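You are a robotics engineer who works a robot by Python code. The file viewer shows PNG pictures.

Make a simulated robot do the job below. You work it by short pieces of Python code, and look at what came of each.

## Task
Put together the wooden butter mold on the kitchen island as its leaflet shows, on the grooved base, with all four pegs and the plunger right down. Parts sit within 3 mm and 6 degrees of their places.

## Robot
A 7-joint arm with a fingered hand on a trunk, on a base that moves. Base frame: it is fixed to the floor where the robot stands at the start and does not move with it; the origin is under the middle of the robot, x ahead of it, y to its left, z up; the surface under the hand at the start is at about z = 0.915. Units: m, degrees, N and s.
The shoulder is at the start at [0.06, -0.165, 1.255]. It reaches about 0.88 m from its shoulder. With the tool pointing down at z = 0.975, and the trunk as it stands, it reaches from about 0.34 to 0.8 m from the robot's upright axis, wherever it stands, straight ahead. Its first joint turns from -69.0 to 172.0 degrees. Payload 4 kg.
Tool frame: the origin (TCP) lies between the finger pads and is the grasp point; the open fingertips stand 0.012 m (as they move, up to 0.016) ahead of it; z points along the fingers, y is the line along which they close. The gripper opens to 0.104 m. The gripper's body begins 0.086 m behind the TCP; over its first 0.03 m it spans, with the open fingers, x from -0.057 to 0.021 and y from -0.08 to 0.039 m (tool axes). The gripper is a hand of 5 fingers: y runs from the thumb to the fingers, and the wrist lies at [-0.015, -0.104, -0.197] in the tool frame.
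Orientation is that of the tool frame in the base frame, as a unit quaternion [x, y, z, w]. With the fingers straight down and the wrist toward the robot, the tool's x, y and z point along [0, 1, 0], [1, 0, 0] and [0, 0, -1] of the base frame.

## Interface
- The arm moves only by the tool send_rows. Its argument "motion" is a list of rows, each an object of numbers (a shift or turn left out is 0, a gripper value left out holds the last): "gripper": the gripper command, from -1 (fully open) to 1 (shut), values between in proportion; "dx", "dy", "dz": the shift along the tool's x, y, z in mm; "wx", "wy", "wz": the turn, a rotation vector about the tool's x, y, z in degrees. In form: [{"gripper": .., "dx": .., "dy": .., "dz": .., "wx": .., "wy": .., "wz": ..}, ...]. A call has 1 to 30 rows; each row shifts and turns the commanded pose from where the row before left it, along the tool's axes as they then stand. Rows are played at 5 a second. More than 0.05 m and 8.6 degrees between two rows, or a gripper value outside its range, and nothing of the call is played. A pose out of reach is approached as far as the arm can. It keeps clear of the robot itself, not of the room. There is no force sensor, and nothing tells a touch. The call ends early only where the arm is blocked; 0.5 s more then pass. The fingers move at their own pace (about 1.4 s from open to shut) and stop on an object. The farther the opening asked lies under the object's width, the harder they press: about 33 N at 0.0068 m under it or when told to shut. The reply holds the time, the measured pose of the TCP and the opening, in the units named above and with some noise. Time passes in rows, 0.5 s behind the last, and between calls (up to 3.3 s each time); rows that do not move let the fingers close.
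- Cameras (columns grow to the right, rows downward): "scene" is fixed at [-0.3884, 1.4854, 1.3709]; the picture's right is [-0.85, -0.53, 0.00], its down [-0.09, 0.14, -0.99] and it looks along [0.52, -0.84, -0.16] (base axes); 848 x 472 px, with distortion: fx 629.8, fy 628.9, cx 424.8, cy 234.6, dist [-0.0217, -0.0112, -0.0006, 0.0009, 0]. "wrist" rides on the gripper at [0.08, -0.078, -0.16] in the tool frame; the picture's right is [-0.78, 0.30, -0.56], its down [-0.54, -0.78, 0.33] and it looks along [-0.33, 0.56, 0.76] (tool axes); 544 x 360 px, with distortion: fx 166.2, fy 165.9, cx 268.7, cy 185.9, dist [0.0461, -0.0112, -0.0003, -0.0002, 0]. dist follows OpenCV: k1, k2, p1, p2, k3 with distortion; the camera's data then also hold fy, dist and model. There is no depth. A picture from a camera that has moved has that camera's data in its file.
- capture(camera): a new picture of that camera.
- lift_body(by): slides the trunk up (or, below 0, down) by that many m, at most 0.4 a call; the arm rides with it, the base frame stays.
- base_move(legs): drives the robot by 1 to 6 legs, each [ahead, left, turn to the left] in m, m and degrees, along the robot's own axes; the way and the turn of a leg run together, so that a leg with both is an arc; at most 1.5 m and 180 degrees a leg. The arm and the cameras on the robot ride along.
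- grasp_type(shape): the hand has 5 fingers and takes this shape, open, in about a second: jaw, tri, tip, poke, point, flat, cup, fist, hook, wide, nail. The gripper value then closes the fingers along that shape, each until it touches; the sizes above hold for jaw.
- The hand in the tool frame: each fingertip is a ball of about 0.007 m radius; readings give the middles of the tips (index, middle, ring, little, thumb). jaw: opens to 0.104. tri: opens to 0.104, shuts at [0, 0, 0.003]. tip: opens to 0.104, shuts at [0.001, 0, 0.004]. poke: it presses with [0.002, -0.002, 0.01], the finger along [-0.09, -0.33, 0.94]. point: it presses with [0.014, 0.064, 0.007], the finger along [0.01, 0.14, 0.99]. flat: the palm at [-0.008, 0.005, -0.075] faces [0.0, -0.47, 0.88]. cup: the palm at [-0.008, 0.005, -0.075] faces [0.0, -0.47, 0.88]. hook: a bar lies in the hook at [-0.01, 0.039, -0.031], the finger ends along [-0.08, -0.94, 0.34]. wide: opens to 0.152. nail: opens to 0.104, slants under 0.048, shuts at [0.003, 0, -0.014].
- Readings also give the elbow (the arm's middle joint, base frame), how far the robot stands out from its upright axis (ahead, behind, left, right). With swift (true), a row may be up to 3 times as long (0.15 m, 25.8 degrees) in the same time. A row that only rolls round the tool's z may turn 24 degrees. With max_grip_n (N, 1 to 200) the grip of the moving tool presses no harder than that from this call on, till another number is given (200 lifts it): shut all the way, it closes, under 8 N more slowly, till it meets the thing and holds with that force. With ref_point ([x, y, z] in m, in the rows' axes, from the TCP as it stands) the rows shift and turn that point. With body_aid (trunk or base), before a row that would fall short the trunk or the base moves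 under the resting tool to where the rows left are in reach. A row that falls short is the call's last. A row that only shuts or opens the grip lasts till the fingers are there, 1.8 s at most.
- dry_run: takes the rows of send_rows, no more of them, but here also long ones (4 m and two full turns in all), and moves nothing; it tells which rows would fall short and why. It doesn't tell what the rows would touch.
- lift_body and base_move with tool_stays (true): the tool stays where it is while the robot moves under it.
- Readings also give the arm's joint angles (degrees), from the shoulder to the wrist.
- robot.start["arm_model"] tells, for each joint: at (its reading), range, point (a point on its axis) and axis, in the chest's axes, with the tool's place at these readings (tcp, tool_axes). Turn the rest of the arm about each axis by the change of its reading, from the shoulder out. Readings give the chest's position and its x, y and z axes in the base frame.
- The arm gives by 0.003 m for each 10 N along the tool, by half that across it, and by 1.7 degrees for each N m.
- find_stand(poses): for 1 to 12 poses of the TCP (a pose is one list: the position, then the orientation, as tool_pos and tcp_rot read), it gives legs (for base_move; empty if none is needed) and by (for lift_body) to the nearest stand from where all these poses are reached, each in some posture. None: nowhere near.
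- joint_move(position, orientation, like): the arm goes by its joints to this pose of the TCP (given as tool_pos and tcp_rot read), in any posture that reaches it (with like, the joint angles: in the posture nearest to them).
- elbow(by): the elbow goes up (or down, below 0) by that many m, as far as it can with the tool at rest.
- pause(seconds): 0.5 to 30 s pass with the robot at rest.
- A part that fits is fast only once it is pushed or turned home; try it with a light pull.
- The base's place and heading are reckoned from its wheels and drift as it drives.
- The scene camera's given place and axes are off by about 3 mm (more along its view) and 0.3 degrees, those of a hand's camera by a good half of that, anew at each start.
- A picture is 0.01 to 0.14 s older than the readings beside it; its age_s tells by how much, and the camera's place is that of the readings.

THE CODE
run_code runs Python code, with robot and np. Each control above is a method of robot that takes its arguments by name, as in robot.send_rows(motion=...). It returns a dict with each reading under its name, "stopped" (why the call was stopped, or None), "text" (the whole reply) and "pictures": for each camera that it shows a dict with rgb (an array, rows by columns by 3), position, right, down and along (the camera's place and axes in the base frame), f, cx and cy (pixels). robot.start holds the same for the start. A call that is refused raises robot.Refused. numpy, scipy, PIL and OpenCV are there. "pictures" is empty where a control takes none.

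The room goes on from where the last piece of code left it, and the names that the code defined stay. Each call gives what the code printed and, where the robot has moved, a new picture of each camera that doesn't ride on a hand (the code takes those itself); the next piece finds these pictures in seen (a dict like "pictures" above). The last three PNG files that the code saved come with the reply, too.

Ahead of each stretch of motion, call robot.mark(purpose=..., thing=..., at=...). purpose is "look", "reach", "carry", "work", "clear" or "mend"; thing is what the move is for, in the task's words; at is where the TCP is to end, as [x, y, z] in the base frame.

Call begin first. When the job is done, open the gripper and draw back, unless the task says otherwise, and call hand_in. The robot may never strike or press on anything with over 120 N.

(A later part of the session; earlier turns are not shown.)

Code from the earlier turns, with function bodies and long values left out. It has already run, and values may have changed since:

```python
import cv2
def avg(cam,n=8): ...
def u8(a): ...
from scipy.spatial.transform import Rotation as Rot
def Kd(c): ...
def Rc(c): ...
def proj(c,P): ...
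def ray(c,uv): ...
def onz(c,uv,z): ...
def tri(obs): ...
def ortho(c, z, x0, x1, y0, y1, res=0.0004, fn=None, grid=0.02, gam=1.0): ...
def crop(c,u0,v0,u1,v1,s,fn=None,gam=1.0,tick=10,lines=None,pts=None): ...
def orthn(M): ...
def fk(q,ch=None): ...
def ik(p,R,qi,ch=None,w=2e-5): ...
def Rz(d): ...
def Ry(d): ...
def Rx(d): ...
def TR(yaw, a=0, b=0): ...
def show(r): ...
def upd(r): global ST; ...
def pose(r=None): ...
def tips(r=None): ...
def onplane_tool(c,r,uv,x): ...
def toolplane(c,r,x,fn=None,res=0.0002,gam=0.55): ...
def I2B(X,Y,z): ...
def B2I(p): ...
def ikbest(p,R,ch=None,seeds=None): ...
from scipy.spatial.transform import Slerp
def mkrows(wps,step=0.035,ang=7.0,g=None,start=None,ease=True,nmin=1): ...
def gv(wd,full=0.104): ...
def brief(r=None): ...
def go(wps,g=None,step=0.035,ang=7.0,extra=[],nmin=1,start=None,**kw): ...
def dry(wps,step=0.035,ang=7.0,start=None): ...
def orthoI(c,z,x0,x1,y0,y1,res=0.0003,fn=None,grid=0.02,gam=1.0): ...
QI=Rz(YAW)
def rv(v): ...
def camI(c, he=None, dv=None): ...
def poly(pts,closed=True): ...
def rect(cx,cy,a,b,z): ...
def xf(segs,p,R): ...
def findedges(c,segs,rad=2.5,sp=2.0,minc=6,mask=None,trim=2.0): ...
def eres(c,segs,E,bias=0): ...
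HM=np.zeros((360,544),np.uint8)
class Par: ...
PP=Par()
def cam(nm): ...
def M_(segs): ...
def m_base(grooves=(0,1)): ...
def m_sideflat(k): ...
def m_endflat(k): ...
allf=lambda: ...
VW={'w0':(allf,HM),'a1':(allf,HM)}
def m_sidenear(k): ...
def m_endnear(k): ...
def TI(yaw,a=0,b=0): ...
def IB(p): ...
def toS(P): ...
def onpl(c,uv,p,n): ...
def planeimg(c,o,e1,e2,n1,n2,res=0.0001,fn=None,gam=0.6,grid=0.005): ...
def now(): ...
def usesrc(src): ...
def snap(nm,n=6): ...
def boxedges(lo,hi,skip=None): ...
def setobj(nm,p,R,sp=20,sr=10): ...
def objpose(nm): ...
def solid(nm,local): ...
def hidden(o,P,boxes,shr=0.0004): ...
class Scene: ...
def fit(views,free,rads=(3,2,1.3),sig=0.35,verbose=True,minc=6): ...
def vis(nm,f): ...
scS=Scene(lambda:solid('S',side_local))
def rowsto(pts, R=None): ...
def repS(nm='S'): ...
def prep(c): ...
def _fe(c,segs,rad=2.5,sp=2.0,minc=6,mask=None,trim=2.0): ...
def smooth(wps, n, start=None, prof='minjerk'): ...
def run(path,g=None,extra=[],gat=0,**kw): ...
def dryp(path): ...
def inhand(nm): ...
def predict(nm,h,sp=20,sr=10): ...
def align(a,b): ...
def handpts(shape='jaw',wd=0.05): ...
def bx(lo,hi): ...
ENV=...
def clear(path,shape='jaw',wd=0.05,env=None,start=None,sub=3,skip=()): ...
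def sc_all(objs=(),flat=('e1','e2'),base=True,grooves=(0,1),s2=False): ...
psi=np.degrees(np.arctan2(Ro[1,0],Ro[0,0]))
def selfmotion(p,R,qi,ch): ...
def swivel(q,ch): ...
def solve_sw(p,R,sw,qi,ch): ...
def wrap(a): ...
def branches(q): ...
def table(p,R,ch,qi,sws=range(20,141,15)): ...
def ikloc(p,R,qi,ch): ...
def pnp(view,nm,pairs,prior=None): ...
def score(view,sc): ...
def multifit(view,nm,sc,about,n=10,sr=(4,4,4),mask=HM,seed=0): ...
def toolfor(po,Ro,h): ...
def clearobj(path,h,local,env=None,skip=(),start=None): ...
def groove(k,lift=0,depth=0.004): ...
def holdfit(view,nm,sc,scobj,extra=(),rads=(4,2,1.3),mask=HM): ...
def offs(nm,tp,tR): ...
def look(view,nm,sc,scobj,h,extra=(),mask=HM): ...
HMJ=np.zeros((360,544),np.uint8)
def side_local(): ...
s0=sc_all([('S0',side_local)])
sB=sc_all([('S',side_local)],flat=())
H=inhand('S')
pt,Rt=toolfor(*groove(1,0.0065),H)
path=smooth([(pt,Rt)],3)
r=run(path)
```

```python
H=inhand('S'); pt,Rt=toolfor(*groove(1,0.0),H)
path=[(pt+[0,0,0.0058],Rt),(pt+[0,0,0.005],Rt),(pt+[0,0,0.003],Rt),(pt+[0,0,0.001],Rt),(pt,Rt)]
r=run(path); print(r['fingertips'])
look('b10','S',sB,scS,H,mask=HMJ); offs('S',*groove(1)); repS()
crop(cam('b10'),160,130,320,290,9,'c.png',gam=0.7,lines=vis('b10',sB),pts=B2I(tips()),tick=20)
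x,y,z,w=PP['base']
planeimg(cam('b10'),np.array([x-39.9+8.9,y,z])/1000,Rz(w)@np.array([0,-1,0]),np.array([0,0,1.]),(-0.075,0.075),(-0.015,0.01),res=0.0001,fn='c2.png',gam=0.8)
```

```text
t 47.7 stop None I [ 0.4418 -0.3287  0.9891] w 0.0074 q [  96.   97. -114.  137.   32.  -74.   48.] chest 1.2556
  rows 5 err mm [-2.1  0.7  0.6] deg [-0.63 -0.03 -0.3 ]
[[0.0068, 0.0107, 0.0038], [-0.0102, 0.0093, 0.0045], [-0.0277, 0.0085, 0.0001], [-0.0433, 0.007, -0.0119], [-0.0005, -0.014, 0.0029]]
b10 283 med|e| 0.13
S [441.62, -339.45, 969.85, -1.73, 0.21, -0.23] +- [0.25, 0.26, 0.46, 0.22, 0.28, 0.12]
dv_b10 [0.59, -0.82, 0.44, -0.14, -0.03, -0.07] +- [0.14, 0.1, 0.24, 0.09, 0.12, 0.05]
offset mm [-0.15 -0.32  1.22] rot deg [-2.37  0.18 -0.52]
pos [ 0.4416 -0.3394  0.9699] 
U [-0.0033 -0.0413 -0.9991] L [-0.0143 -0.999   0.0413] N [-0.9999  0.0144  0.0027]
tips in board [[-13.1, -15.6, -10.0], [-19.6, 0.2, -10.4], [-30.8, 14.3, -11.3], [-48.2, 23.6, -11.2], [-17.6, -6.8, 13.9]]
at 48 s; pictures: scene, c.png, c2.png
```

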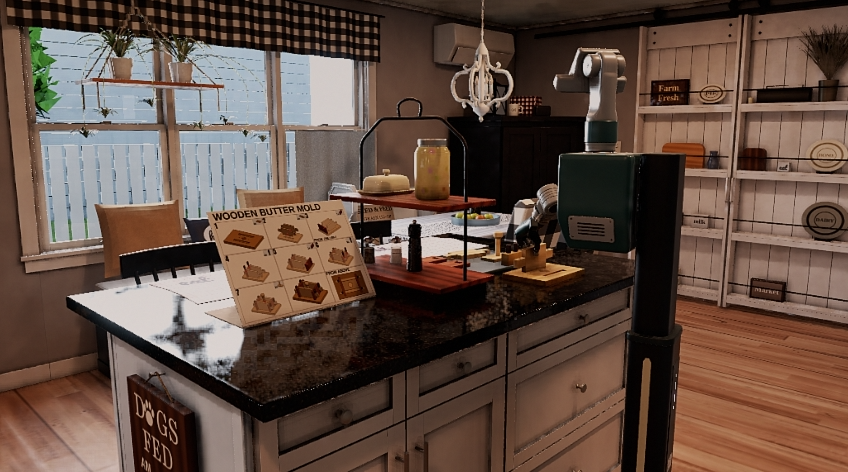

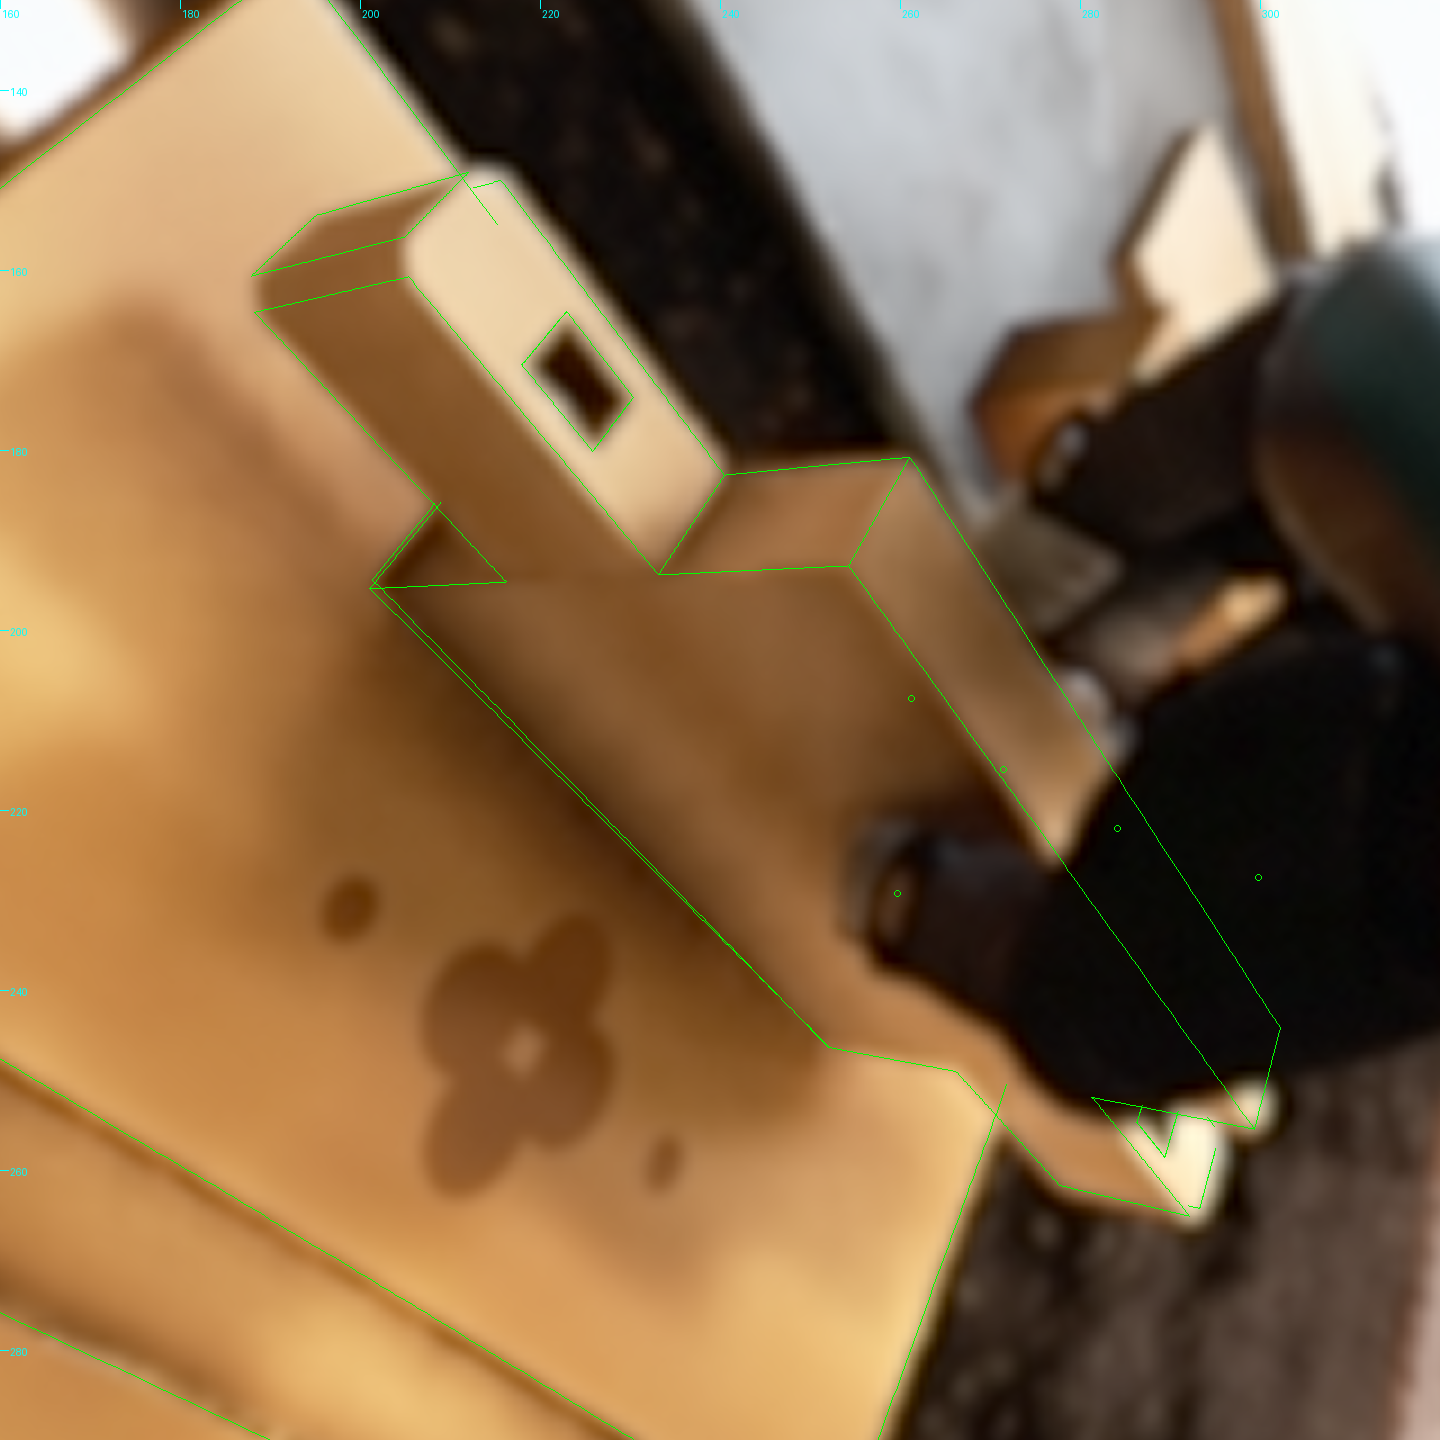

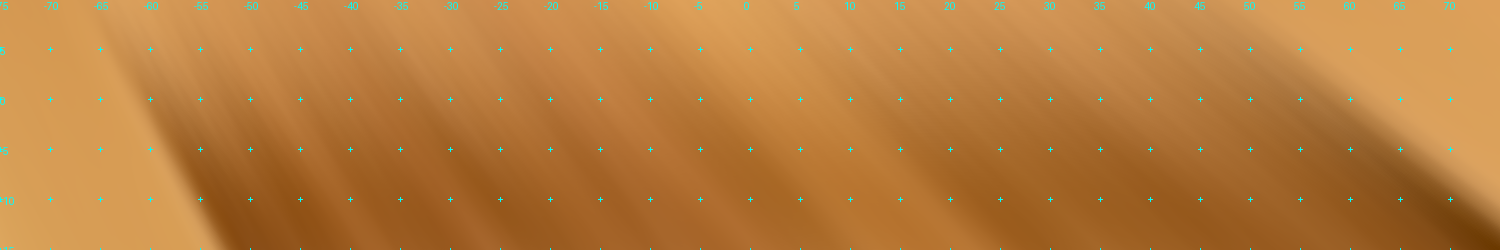

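```python
GD=0.005
H=inhand('S'); p,R=pose(); pt,Rt=toolfor(*groove(1,0.0,GD),H); sl=Slerp([0,1],Rot.from_matrix([R,Rt]))
print(B2I(pt-p)*1000)
sh=IB([0.0008,0.0022,0.0003])
path=[(p+sh*0.6,R),(p+sh,R),(0.5*(p+sh+pt),sl(0.5).as_matrix()),(pt+IB([0.0003,0.0003,0]),Rt)]
r=run(path); print(r['fingertips'])
look('b11','S',sB,scS,H,mask=HMJ); offs('S',*groove(1,0,GD)); repS()
crop(cam('b11'),160,130,320,290,9,'c.png',gam=0.7,lines=vis('b11',sB),pts=B2I(tips()),tick=20)
```

```text
[-0.00602152 -0.47913626 -1.79619325]
t 49.0 stop None I [ 0.4418 -0.3282  0.9888] w 0.0074 q [  96.   99. -113.  136.   34.  -70.   47.] chest 1.2558
  rows 4 err mm [-0.3  0.7  1.5] deg [ 0.32 -0.29 -0.21]
[[0.0068, 0.0107, 0.0038], [-0.0102, 0.0093, 0.0045], [-0.0277, 0.0085, 0.0001], [-0.0433, 0.007, -0.0119], [-0.0005, -0.014, 0.0029]]
b11 280 med|e| 0.14
S [441.62, -338.67, 969.97, -2.74, 0.48, -0.36] +- [0.25, 0.28, 0.43, 0.2, 0.29, 0.12]
dv_b11 [0.84, -0.38, -0.49, -0.15, -0.01, -0.03] +- [0.14, 0.11, 0.24, 0.09, 0.12, 0.05]
offset mm [-0.15  0.45  2.34] rot deg [-2.42  0.18 -0.56]
pos [ 0.4416 -0.3387  0.97  ] 
U [-0.0033 -0.0422 -0.9991] L [-0.015  -0.999   0.0423] N [-0.9999  0.0151  0.0027]
tips in board [[-13.1, -15.7, -10.0], [-18.7, 0.4, -10.4], [-29.3, 15.0, -11.4], [-46.3, 25.1, -11.2], [-16.9, -6.6, 13.8]]
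at 49 s; pictures: scene, c.png
```

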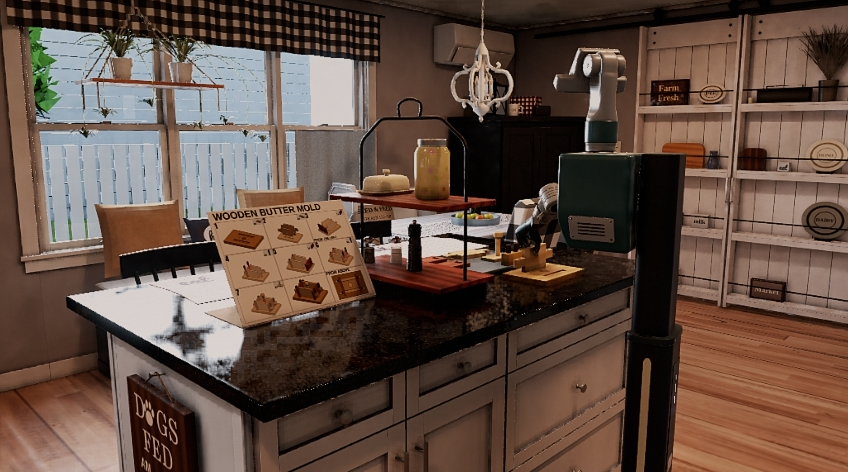

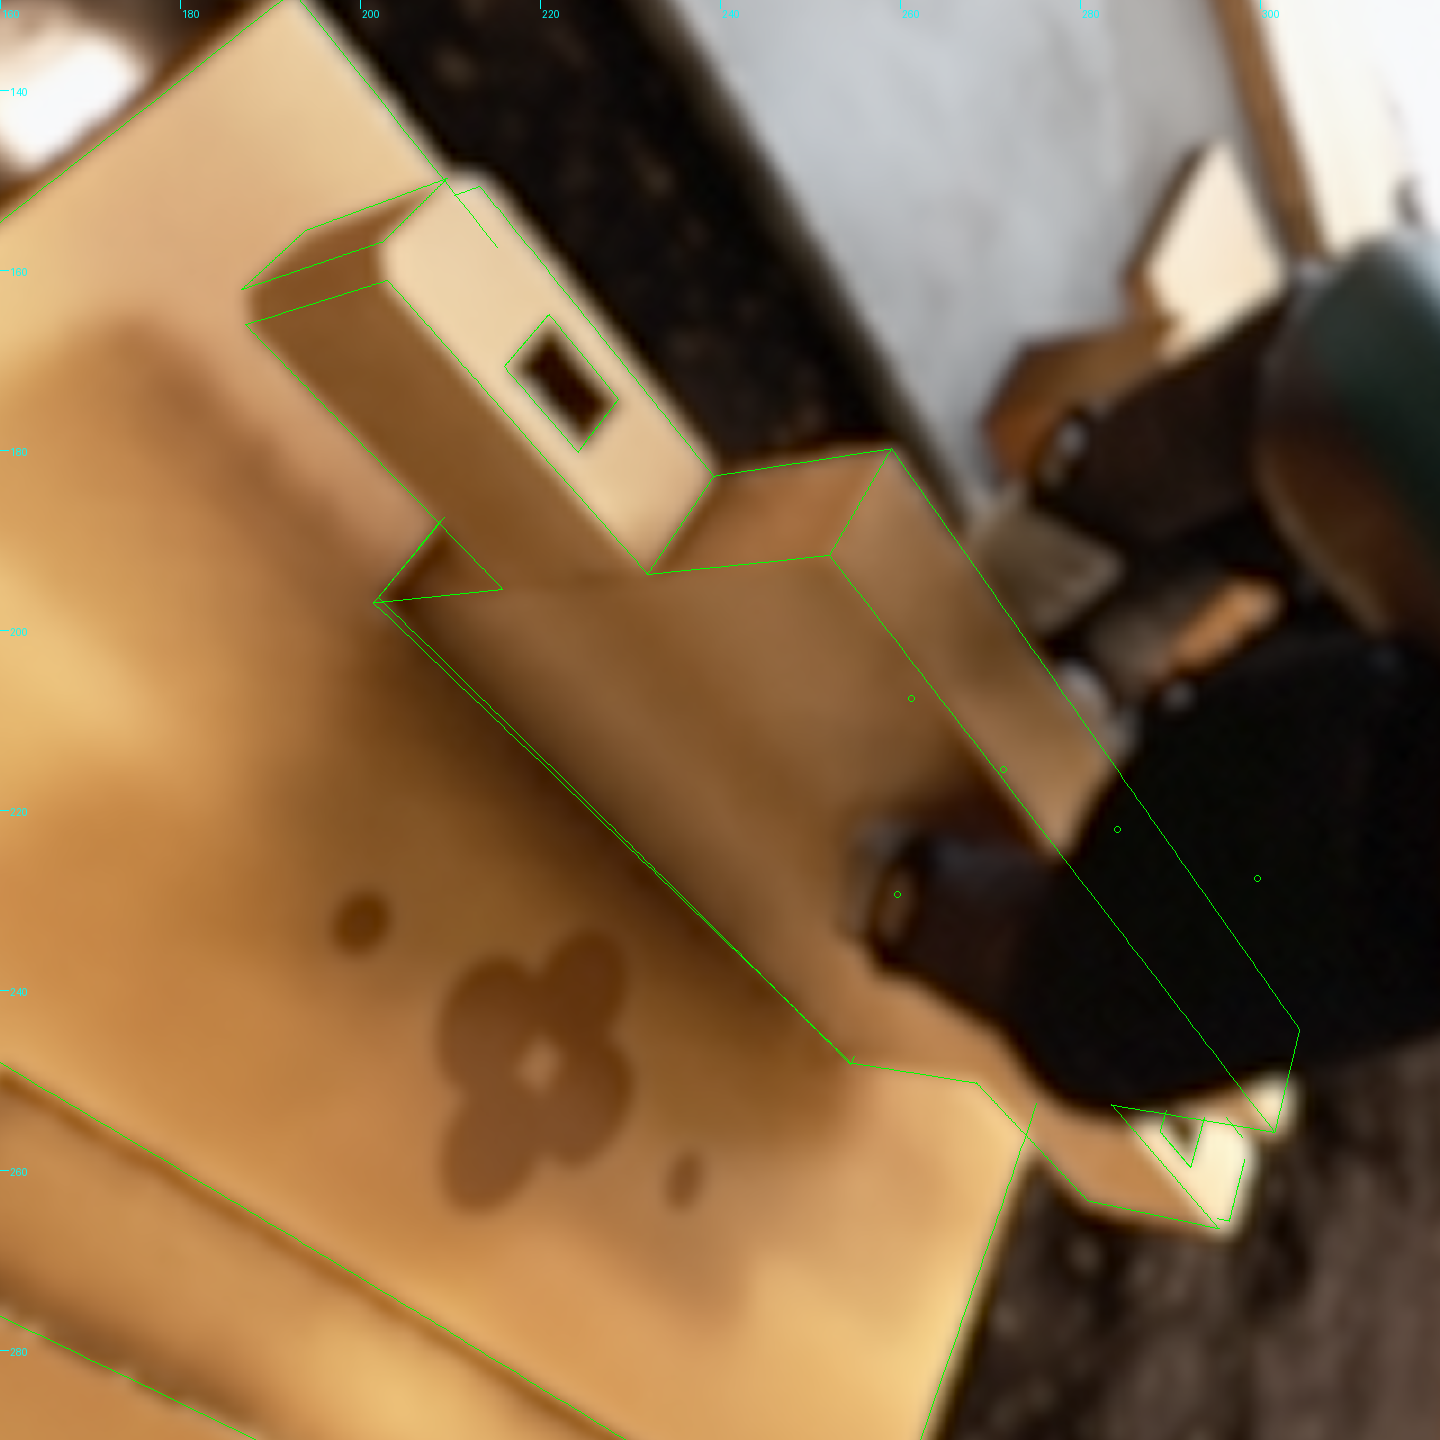

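```python
H=inhand('S'); p,R=pose()
Rn=QI@Rz(0.7)@QI.T@R
path=[(p+[0,0,0.003],R),(p+IB([0.0005,0.0016,0.0032]),Rn)]
r=run(path); print(r['fingertips'])
look('b12','S',sB,scS,H,mask=HMJ); offs('S',*groove(1,0,GD)); repS()
def corners(nm,k):
    po,Ro=objpose(nm); x,y,z,w=PP['base']; g=np.array([x,y,z])+Rz(w)@[(k-.5)*PP['baseD'][4],0,0]
    for s,n in ((-1,'left'),(1,'right')):
        print(n,'bottom end (mm from nominal at rim)',((po*1000+Ro@[39.7,s*59.6,0]-g)@Rz(w)+[0,s*59.6,0]).round(2))
corners('S',1)
crop(cam('b12'),160,130,320,290,9,'c.png',gam=0.7,lines=vis('b12',sB),pts=B2I(tips()),tick=20)
```

```text
t 49.8 stop None I [ 0.4435 -0.3277  0.9897] w 0.0074 q [  96.   99. -113.  136.   34.  -70.   46.] chest 1.2549
  rows 2 err mm [ 1.2 -1.1 -2.3] deg [-0.04  0.36  0.22]
[[0.005, 0.0099, 0.0038], [-0.0102, 0.0093, 0.0045], [-0.0281, 0.0094, -0.0003], [-0.0433, 0.007, -0.0119], [-0.0005, -0.014, 0.0029]]
b12 281 med|e| 0.14
S [441.85, -338.74, 970.26, 0.19, -0.16, -0.73] +- [0.25, 0.28, 0.43, 0.2, 0.28, 0.12]
dv_b12 [0.16, -0.5, -0.22, -0.11, -0.01, 0.01] +- [0.14, 0.11, 0.24, 0.09, 0.12, 0.05]
offset mm [0.08 0.38 2.63] rot deg [-2.27  0.37 -0.37]
pos [ 0.4418 -0.3387  0.9703] 
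U [-0.0066 -0.0396 -0.9992] L [-0.0116 -0.9991  0.0397] N [-0.9999  0.0119  0.0061]
tips in board [[-14.3, -14.7, -10.8], [-19.4, -0.4, -12.0], [-30.5, 14.3, -14.1], [-47.0, 24.2, -13.2], [-17.6, -7.0, 12.3]]
left bottom end (mm from nominal at rim) [ 0.2  -1.24 -4.7 ]
right bottom end (mm from nominal at rim) [-0.56 -1.14  0.03]
at 50 s; pictures: scene, c.png
```

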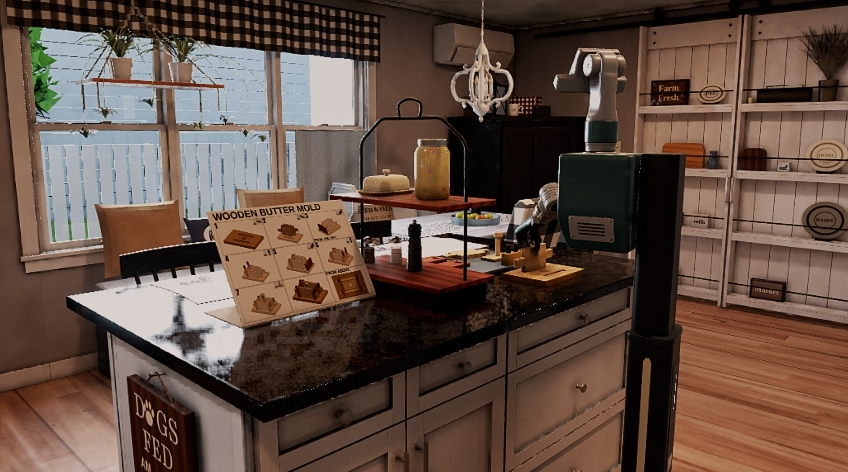

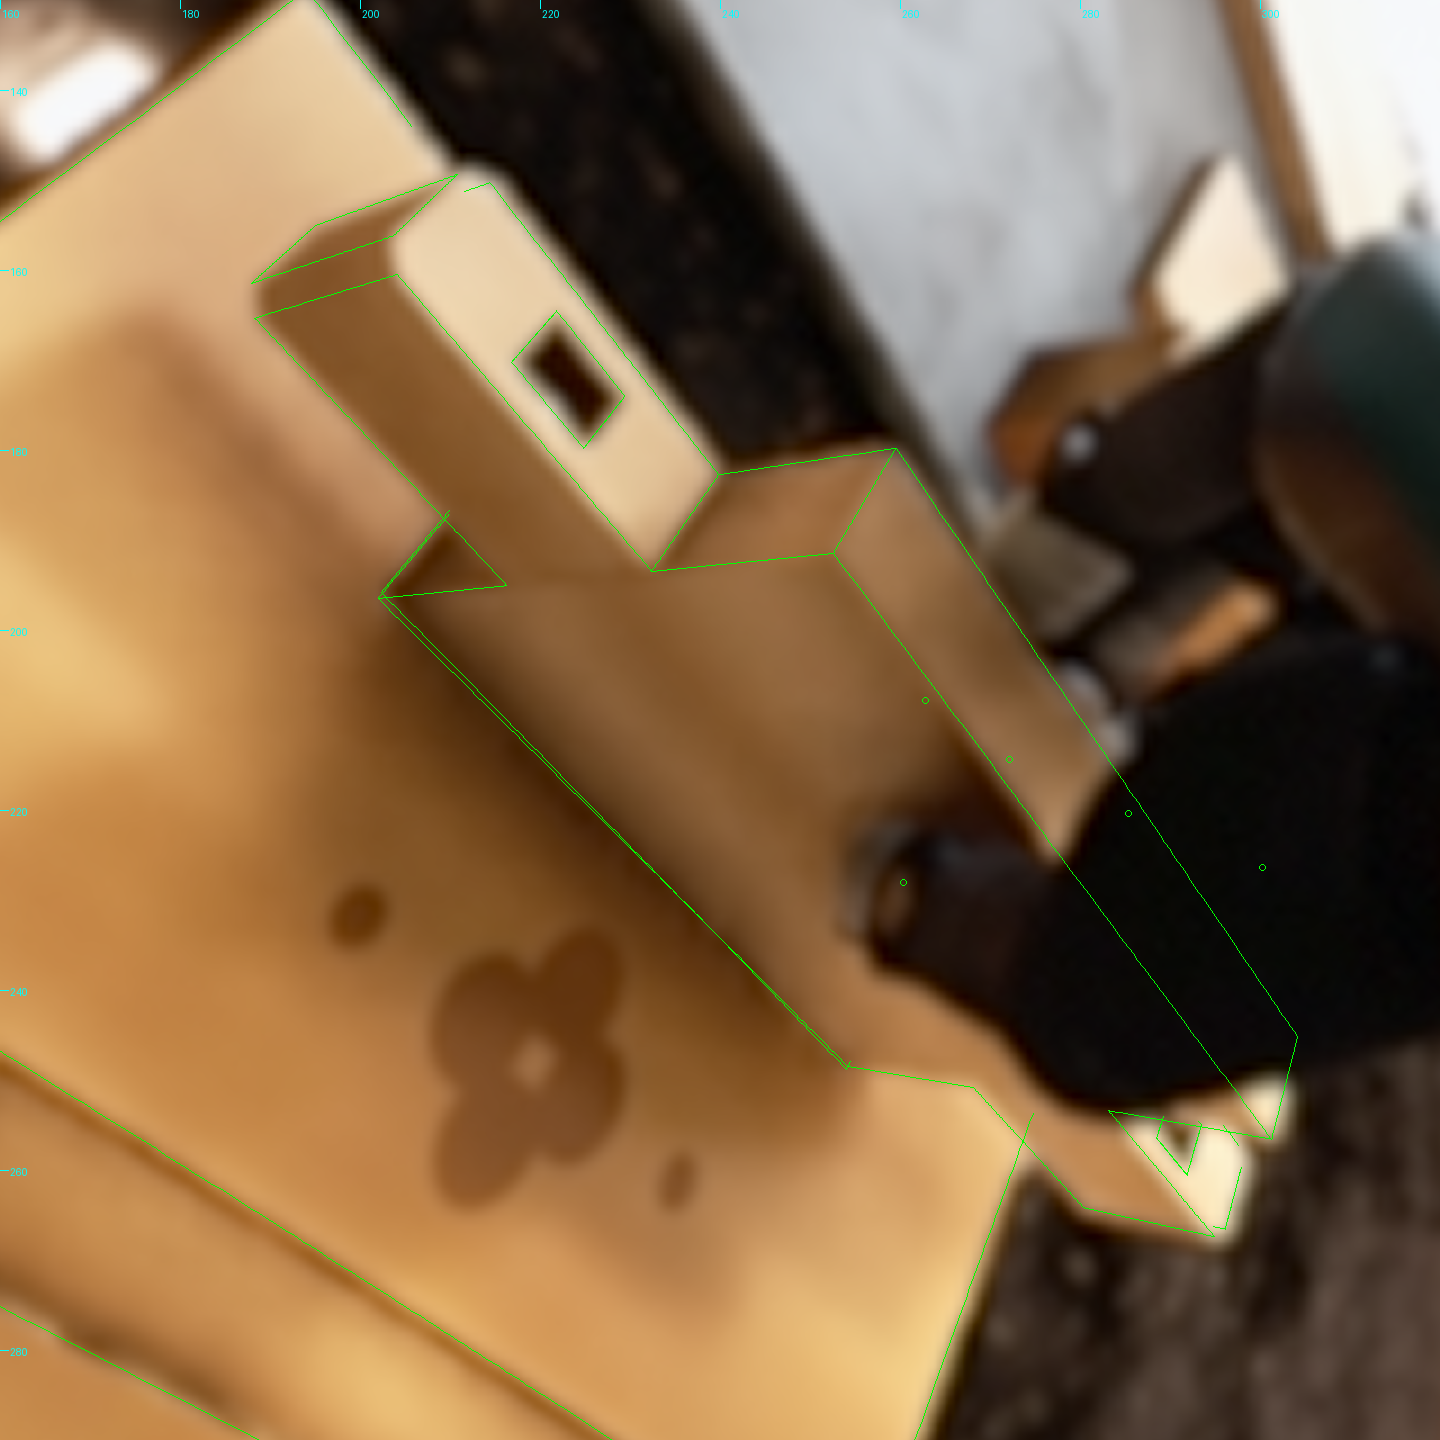

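```python
H=inhand('S'); p,R=pose()
Rn=QI@Rx(2.0)@QI.T@R
path=[(p+IB([0.0002,0.0012,0.001]),R),(p+IB([0.0003,0.0024,0.001]),R),(p+IB([0.0003,0.0024,0.0005]),R),(p+IB([0.0003,0.0012,-0.0015]),Rn),(p+IB([0.0003,0.0008,-0.003]),Rn)]
r=run(path); print(r['fingertips'])
look('b13','S',sB,scS,H,mask=HMJ); offs('S',*groove(1,0,GD)); repS(); corners('S',1)
crop(cam('b13'),160,130,320,290,9,'c.png',gam=0.7,lines=vis('b13',sB),pts=B2I(tips()),tick=20)
```

```text
t 50.9 stop None I [ 0.4446 -0.3284  0.9874] w 0.0074 q [  96.  100. -113.  136.   35.  -68.   46.] chest 1.2561
  rows 5 err mm [ 0.7 -1.5  0.7] deg [-0.12 -0.22 -0.01]
[[0.005, 0.0099, 0.0038], [-0.0102, 0.0093, 0.0045], [-0.0281, 0.0094, -0.0003], [-0.0433, 0.007, -0.0119], [-0.0005, -0.014, 0.0029]]
b13 277 med|e| 0.13
S [442.33, -338.58, 967.58, 0.21, 0.18, 0.36] +- [0.25, 0.27, 0.44, 0.2, 0.29, 0.13]
dv_b13 [-0.13, -0.21, -0.44, -0.12, -0.03, -0.07] +- [0.14, 0.11, 0.24, 0.09, 0.12, 0.05]
offset mm [ 0.56  0.55 -0.05] rot deg [-0.19  0.33 -0.02]
pos [ 0.4423 -0.3386  0.9676] 
U [-0.0058 -0.0032 -1.    ] L [-0.0055 -1.      0.0033] N [-1.      0.0055  0.0058]
tips in board [[-14.3, -14.4, -11.5], [-19.4, -0.1, -12.6], [-30.6, 14.5, -14.6], [-47.1, 24.4, -13.5], [-17.6, -6.9, 11.7]]
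left bottom end (mm from nominal at rim) [ 0.34  0.42 -5.25]
right bottom end (mm from nominal at rim) [ 0.31  0.42 -4.86]
at 51 s; pictures: scene, c.png
```

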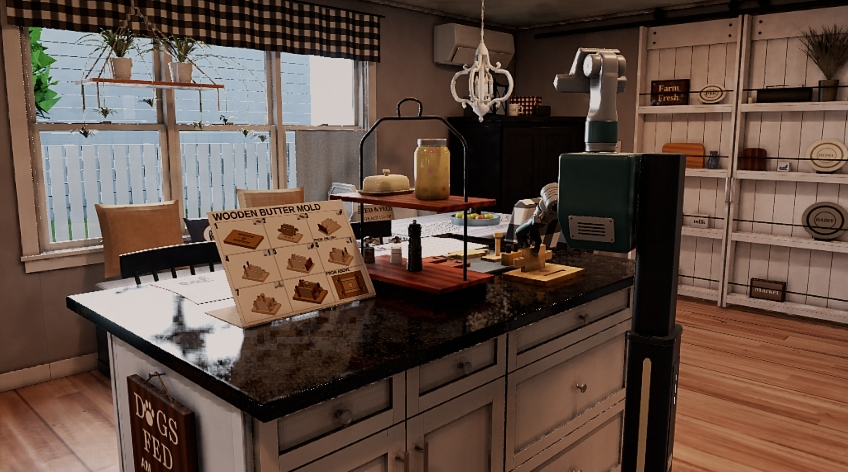

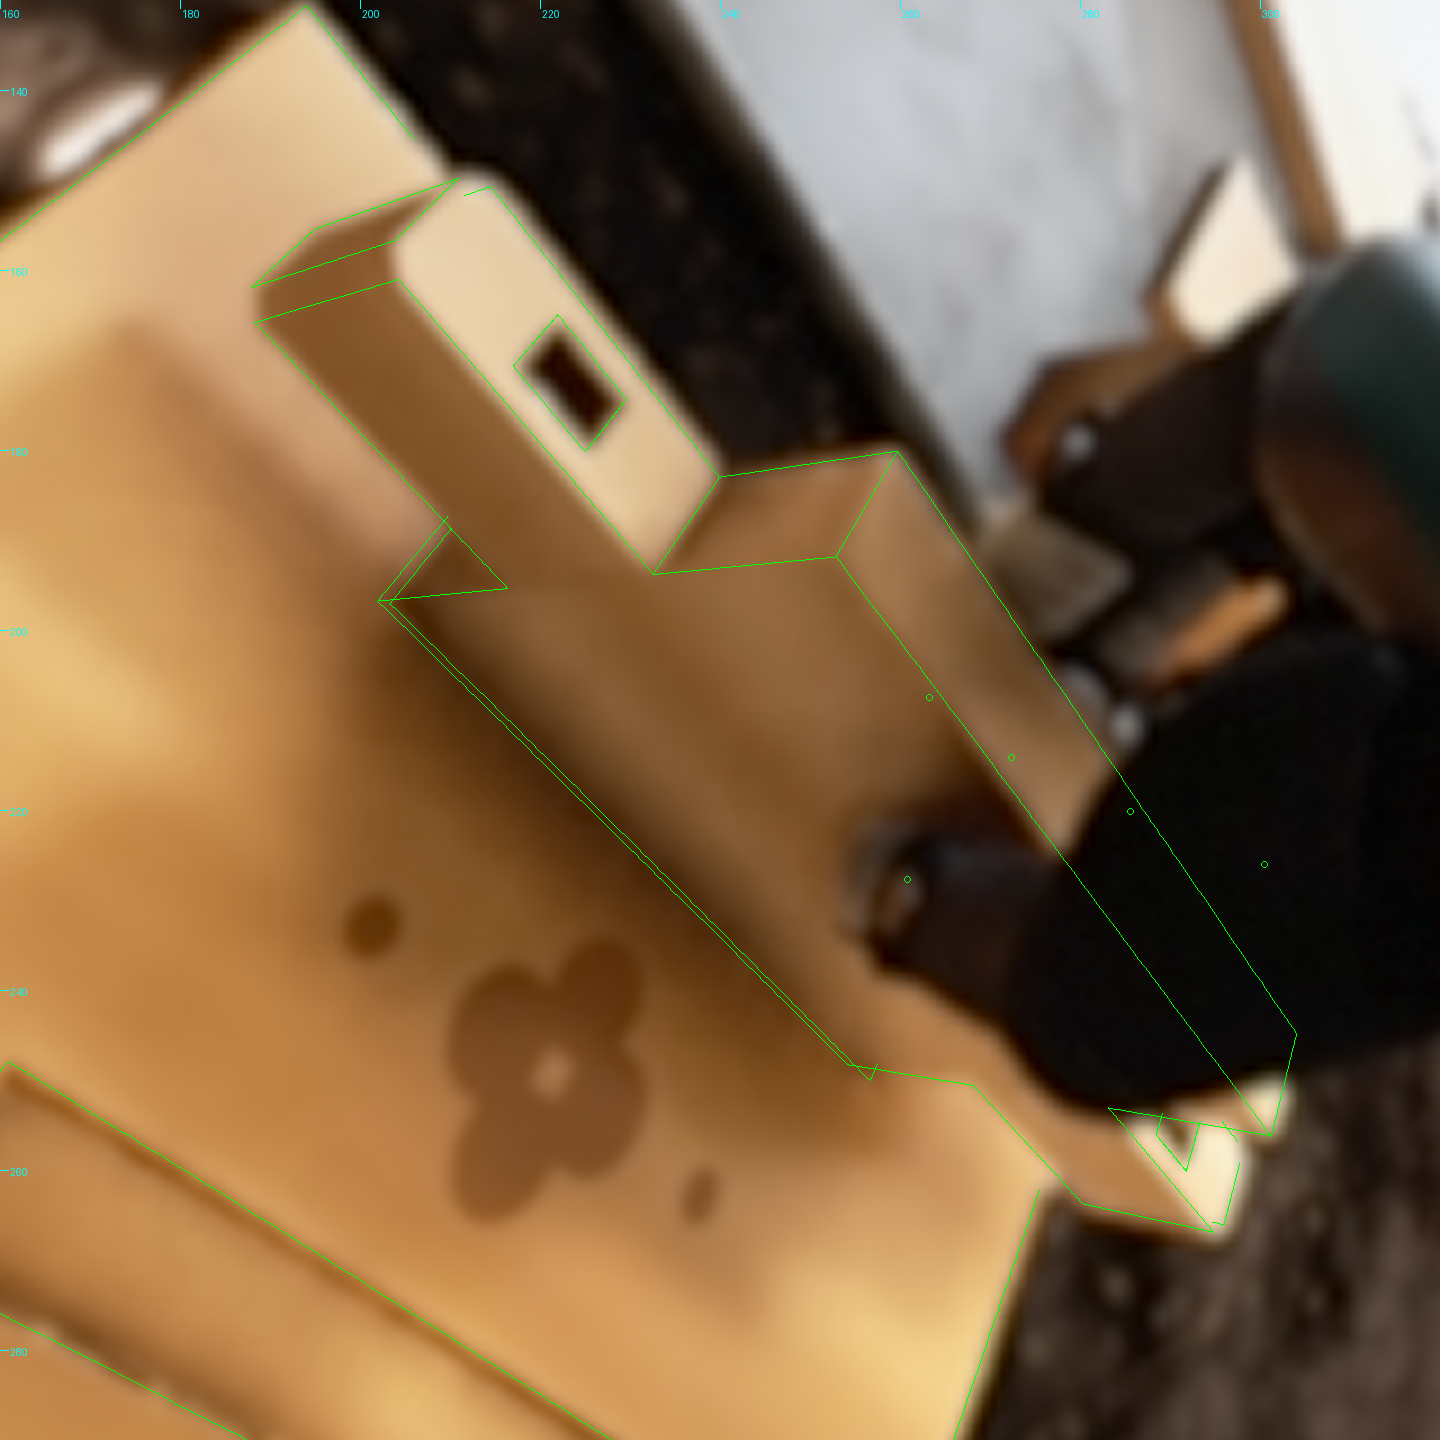

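```python
p,R=pose()
robot.mark(purpose='clear',thing='first side, seated in its groove',at=(p+[0,0,0.06]).tolist())
rows=[{'gripper':gv(0.02)},{'gripper':gv(0.044)},{}]+rowsto(smooth([(p+IB([0.003,0,0.04]),R),(p+IB([0.04,0,0.075]),R)],6))
r=upd(robot.send_rows(motion=rows)); brief()
setobj('SA',*objpose('S'),3,3)
r=upd(robot.grasp_type(shape='tip')); brief()
sC=sc_all([('SA',side_local)],flat=('e1','e2'),s2=True)
snap('c1'); PP.add('dv_c1',[0]*6,[1,1,1,.15,.15,.15])
fit({'c1':(sC,HM)},['SA','dv_c1','s2'],rads=(2,1.3),verbose=2); offs('SA',*groove(1,0,GD)); corners('SA',1)
crop(cam('c1'),0,0,400,360,4,'c.png',gam=0.8,lines=vis('c1',sC),tick=20)
```

```text
t 54.6 stop None I [ 0.4831 -0.3272  1.0621] w 0.0415 q [ 101.   96. -100.  131.   50.  -75.   36.] chest 1.2574
t 55.5 stop None I [ 0.4835 -0.327   1.0616] w 0.0965 q [ 100.   96. -100.  131.   50.  -75.   36.] chest 1.2574
c1 462 med|e| 0.11
SA [442.13, -338.46, 968.37, 0.16, 0.09, 0.34] +- [0.27, 0.27, 1.19, 0.46, 0.27, 0.13]
dv_c1 [0.67, -0.78, -0.37, -0.13, -0.02, 0.08] +- [0.15, 0.2, 0.14, 0.08, 0.04, 0.03]
s2 [775.71, -410.57, -11.32] +- [1.14, 1.42, 0.99]
offset mm [0.36 0.66 0.74] rot deg [-0.03  0.42  0.33]
left bottom end (mm from nominal at rim) [-0.28  0.64 -4.29]
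right bottom end (mm from nominal at rim) [ 0.4   0.65 -4.23]
at 56 s; pictures: scene, c.png
```

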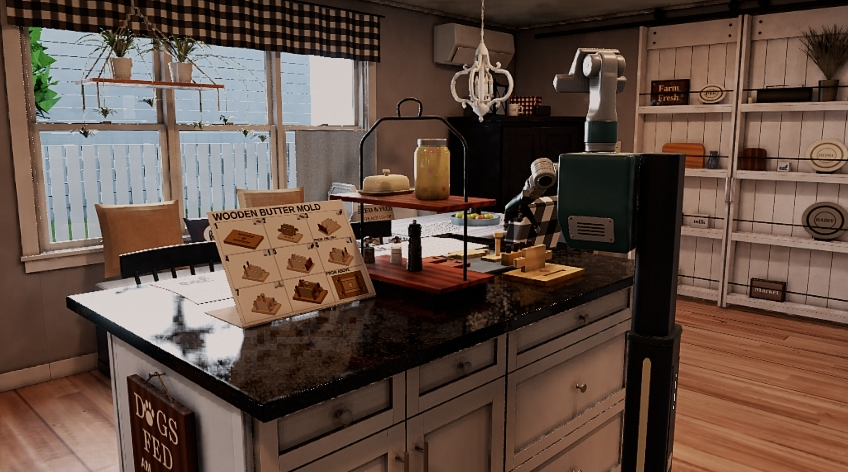

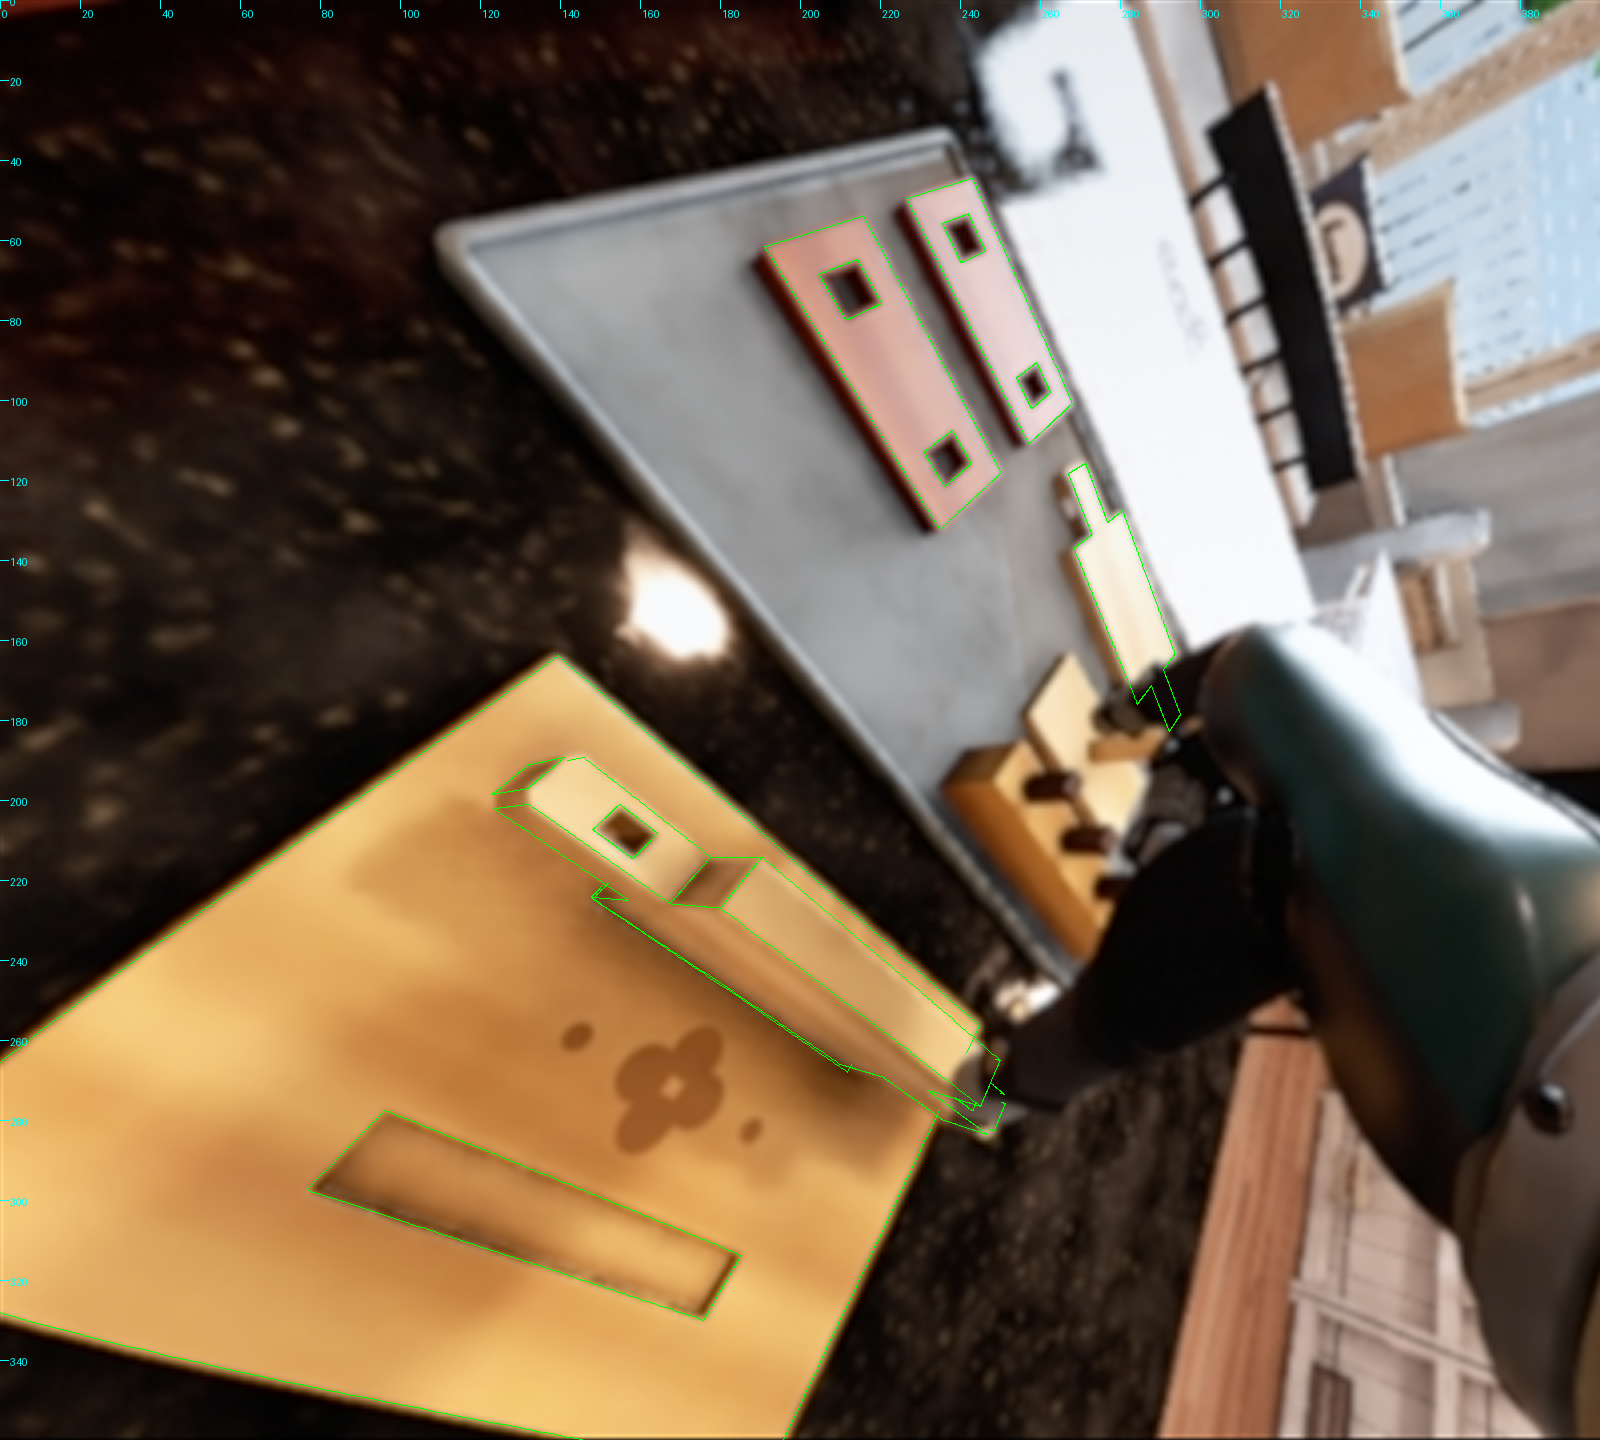

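```python
ENV['SA']=solid('SA',side_local)[1]
ENV['e2']=[bx((0.763,-0.281,0.92),(0.834,-0.153,0.935))]
x,y,w=PP['s2']; pin=np.array([x,y,0])/1000+Rz(w)@np.array([0,0.094,0]); pin[2]=PP['zs'][0]/1000-0.0075
A2=20; R=TI(w,A2); tcp=IB(pin)-R@np.array([0,-0.0003,0.0037])
robot.mark(purpose='reach',thing='second side of the butter mold',at=tcp.tolist())
p,R0=pose()
path=smooth([(IB([0.66,-0.315,1.05]),Slerp([0,1],Rot.from_matrix([R0,R]))(0.6).as_matrix()),(tcp+IB([0,0,0.04]),R)],12)
clear(path+[(tcp,R)],'tip',0.046); dryp(path+[(tcp,R)])
r=run(path,g=gv(0.046)); print(r['fingertips'])
snap('c2'); PP.add('dv_c2',[0]*6,[.5,.5,.5,.1,.1,.1])
sD=sc_all([],flat=('e1','e2'),s2=True,base=False)
fit({'c2':(sD,HM)},['dv_c2','s2'],rads=(3,2,1.3),verbose=2)
crop(cam('c2'),0,0,400,360,4,'c.png',gam=0.8,lines=vis('c2',sD),pts=B2I(tips()),tick=20)
```

```text
counter 8@12[0.0, 0.03, 0.004]; tray -0@12[0.0, 0.03, 0.004]; e1 42@12; SA 45@0; e2 18@12
every row is in reach

t 58.6 stop None I [ 0.794  -0.3168  0.9732] w 0.045 q [  86.   40. -103.   46.   60.  -54.   37.] chest 1.2591
  rows 12 err mm [-0.7  0.4  0.7] deg [ 0.03  0.24 -0.01]
[[-0.0004, 0.0299, 0.004], [-0.0088, -0.0037, -0.0471], [-0.0247, -0.0064, -0.0554], [-0.0364, -0.0084, -0.0614], [-0.0009, -0.0305, 0.0024]]
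c2 370 med|e| 0.14
dv_c2 [-0.12, -0.81, 0.14, -0.02, -0.04, 0.08] +- [0.08, 0.06, 0.13, 0.06, 0.07, 0.03]
s2 [775.18, -410.74, -10.84] +- [0.2, 0.31, 0.13]
at 59 s; pictures: scene, c.png
```

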